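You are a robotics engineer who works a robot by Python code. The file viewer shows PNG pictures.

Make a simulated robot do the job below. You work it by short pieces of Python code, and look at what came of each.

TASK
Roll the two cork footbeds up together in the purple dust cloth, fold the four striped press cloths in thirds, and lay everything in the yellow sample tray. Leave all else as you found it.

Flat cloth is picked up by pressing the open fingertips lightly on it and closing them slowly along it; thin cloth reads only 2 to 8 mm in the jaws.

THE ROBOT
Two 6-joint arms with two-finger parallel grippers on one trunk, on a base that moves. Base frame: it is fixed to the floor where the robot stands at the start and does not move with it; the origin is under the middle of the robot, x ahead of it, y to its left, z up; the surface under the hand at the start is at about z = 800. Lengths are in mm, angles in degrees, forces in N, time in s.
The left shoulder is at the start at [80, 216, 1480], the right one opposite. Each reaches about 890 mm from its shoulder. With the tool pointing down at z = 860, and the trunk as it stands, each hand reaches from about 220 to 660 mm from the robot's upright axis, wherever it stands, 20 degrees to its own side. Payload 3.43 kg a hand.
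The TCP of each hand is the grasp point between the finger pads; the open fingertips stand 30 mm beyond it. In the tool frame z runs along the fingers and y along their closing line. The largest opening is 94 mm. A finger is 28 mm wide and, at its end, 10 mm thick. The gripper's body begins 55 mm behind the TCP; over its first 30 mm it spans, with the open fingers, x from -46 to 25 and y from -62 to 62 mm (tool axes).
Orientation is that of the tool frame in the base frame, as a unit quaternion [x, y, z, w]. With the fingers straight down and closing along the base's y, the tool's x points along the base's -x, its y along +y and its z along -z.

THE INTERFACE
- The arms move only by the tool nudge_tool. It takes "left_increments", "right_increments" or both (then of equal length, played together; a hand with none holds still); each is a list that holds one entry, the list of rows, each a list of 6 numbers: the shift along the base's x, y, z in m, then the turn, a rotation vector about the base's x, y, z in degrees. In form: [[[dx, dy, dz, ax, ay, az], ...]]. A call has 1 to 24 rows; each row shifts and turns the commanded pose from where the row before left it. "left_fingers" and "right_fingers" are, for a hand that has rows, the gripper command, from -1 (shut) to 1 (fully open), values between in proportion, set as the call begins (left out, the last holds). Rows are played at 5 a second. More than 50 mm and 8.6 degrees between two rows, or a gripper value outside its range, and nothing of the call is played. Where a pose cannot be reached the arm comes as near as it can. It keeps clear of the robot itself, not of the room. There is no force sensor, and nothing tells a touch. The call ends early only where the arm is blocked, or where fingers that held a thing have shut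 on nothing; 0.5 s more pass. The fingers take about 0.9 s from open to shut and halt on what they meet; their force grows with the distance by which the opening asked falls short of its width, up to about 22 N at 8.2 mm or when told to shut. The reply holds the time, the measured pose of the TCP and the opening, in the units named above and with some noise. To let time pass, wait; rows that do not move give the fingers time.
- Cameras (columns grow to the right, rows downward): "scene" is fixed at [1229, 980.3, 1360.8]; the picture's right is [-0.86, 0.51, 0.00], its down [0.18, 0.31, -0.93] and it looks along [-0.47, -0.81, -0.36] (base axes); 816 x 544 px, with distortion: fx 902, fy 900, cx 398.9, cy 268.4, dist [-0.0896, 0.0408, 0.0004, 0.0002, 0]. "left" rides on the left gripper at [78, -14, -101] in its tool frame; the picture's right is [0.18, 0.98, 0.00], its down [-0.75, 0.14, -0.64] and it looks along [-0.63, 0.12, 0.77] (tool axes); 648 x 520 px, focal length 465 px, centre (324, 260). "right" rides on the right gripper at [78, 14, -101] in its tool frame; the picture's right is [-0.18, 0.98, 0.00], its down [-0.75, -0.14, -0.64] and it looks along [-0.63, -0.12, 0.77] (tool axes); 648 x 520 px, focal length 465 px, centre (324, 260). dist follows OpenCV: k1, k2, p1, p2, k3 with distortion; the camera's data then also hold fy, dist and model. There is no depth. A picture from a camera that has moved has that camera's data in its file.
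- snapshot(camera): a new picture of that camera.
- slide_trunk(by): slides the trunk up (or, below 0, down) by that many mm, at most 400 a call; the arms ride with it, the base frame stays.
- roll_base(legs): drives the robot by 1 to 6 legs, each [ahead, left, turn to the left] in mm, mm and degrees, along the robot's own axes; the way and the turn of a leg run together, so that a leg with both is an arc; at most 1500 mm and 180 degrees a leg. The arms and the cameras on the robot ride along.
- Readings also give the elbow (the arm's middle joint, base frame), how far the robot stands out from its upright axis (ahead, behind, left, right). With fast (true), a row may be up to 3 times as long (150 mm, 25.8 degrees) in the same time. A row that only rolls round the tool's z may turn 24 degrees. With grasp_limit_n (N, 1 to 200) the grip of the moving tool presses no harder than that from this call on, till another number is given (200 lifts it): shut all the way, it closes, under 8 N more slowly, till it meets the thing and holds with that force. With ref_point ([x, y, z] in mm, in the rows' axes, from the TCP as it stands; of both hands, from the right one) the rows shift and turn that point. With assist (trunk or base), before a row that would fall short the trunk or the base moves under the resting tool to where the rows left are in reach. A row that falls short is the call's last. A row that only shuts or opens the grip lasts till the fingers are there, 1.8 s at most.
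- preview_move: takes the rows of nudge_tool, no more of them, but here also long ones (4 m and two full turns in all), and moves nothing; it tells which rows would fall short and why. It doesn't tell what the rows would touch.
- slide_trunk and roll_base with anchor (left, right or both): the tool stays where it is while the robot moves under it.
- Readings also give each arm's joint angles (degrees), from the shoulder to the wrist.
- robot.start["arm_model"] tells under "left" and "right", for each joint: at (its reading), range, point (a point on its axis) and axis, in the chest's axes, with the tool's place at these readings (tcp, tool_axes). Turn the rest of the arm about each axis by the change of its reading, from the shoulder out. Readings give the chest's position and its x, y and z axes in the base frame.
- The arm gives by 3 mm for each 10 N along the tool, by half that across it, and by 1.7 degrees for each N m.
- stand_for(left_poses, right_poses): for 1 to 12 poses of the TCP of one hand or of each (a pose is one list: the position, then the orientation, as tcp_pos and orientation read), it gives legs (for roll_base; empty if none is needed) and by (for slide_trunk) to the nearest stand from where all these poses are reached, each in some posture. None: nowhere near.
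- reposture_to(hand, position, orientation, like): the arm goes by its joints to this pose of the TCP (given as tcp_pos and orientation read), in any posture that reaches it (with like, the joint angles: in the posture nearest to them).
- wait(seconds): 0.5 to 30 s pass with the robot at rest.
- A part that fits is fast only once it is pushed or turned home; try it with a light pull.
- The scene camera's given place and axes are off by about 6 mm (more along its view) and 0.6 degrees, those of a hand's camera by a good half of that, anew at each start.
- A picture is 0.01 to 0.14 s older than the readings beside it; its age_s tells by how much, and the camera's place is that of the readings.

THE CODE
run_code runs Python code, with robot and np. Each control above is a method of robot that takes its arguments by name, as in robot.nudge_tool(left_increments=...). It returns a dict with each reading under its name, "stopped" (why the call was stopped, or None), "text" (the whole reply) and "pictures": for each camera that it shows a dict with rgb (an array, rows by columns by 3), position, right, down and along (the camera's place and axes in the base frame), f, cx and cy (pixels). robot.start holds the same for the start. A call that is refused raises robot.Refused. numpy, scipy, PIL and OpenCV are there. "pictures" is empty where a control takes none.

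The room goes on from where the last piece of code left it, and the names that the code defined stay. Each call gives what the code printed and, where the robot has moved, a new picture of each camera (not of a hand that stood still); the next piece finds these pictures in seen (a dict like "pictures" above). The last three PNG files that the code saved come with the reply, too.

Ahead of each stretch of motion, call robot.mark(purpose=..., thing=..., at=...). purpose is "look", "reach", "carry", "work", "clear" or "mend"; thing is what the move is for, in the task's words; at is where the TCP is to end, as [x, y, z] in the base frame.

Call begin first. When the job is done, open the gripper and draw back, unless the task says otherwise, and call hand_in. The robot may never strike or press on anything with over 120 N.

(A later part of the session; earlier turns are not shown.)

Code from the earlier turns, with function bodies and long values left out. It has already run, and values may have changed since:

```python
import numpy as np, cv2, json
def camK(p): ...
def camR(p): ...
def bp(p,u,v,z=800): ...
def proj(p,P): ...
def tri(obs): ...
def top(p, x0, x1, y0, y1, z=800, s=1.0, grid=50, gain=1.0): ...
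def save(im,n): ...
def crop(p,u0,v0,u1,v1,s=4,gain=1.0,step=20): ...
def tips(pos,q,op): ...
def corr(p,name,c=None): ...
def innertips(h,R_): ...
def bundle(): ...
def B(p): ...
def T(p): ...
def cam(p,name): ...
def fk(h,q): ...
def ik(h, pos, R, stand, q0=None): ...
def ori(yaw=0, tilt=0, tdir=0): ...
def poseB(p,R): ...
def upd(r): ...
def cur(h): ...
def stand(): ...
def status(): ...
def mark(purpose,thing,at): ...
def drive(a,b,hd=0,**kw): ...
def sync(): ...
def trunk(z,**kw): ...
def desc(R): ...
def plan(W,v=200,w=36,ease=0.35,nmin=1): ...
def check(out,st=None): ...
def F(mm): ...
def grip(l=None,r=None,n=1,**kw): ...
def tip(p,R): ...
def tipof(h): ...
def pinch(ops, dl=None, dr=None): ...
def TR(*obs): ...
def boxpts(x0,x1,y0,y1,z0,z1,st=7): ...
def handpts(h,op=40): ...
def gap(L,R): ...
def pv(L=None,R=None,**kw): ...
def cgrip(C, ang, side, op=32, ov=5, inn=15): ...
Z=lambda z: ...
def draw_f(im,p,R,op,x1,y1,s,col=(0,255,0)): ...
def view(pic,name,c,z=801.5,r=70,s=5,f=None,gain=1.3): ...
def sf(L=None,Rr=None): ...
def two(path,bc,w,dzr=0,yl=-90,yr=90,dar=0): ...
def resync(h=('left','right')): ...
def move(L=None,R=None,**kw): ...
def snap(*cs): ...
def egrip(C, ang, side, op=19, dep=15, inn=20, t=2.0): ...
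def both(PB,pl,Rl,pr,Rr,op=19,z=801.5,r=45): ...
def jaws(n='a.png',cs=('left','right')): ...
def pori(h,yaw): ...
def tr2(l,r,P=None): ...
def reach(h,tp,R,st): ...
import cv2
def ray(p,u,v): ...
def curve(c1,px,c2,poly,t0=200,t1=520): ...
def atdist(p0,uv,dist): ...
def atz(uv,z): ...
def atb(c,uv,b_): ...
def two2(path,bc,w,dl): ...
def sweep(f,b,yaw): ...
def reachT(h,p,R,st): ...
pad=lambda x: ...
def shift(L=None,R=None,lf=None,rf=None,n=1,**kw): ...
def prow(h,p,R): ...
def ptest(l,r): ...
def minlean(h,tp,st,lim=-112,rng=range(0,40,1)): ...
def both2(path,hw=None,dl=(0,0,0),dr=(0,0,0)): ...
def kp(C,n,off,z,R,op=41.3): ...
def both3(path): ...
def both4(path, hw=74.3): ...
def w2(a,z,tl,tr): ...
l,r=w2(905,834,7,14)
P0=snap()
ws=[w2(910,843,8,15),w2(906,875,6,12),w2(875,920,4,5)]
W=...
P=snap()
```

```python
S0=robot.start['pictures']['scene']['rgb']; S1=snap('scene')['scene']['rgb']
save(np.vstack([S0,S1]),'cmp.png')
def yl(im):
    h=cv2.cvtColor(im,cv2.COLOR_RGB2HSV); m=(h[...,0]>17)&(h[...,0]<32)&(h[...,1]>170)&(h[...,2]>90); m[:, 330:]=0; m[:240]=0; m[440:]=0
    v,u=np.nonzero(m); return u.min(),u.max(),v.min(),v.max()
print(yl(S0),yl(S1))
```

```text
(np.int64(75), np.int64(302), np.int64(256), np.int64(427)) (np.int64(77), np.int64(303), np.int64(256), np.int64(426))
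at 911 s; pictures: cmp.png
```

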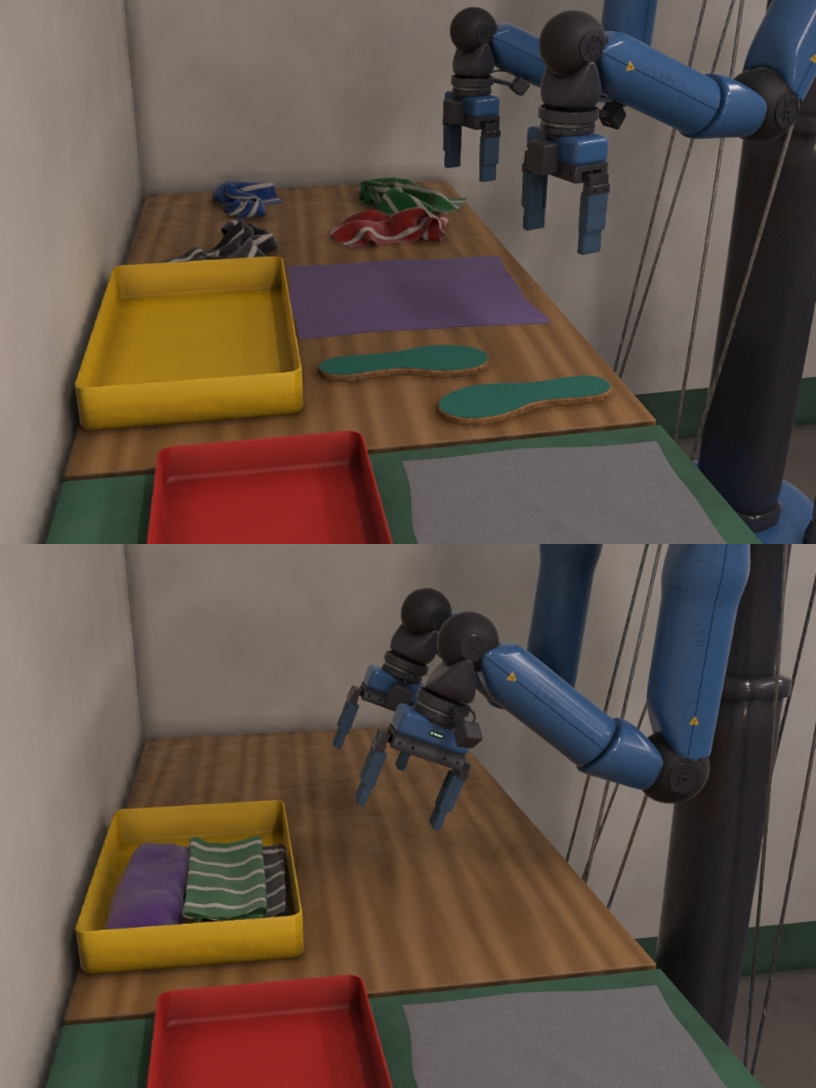

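Request:
hand_in()

```text
Handed in.
```

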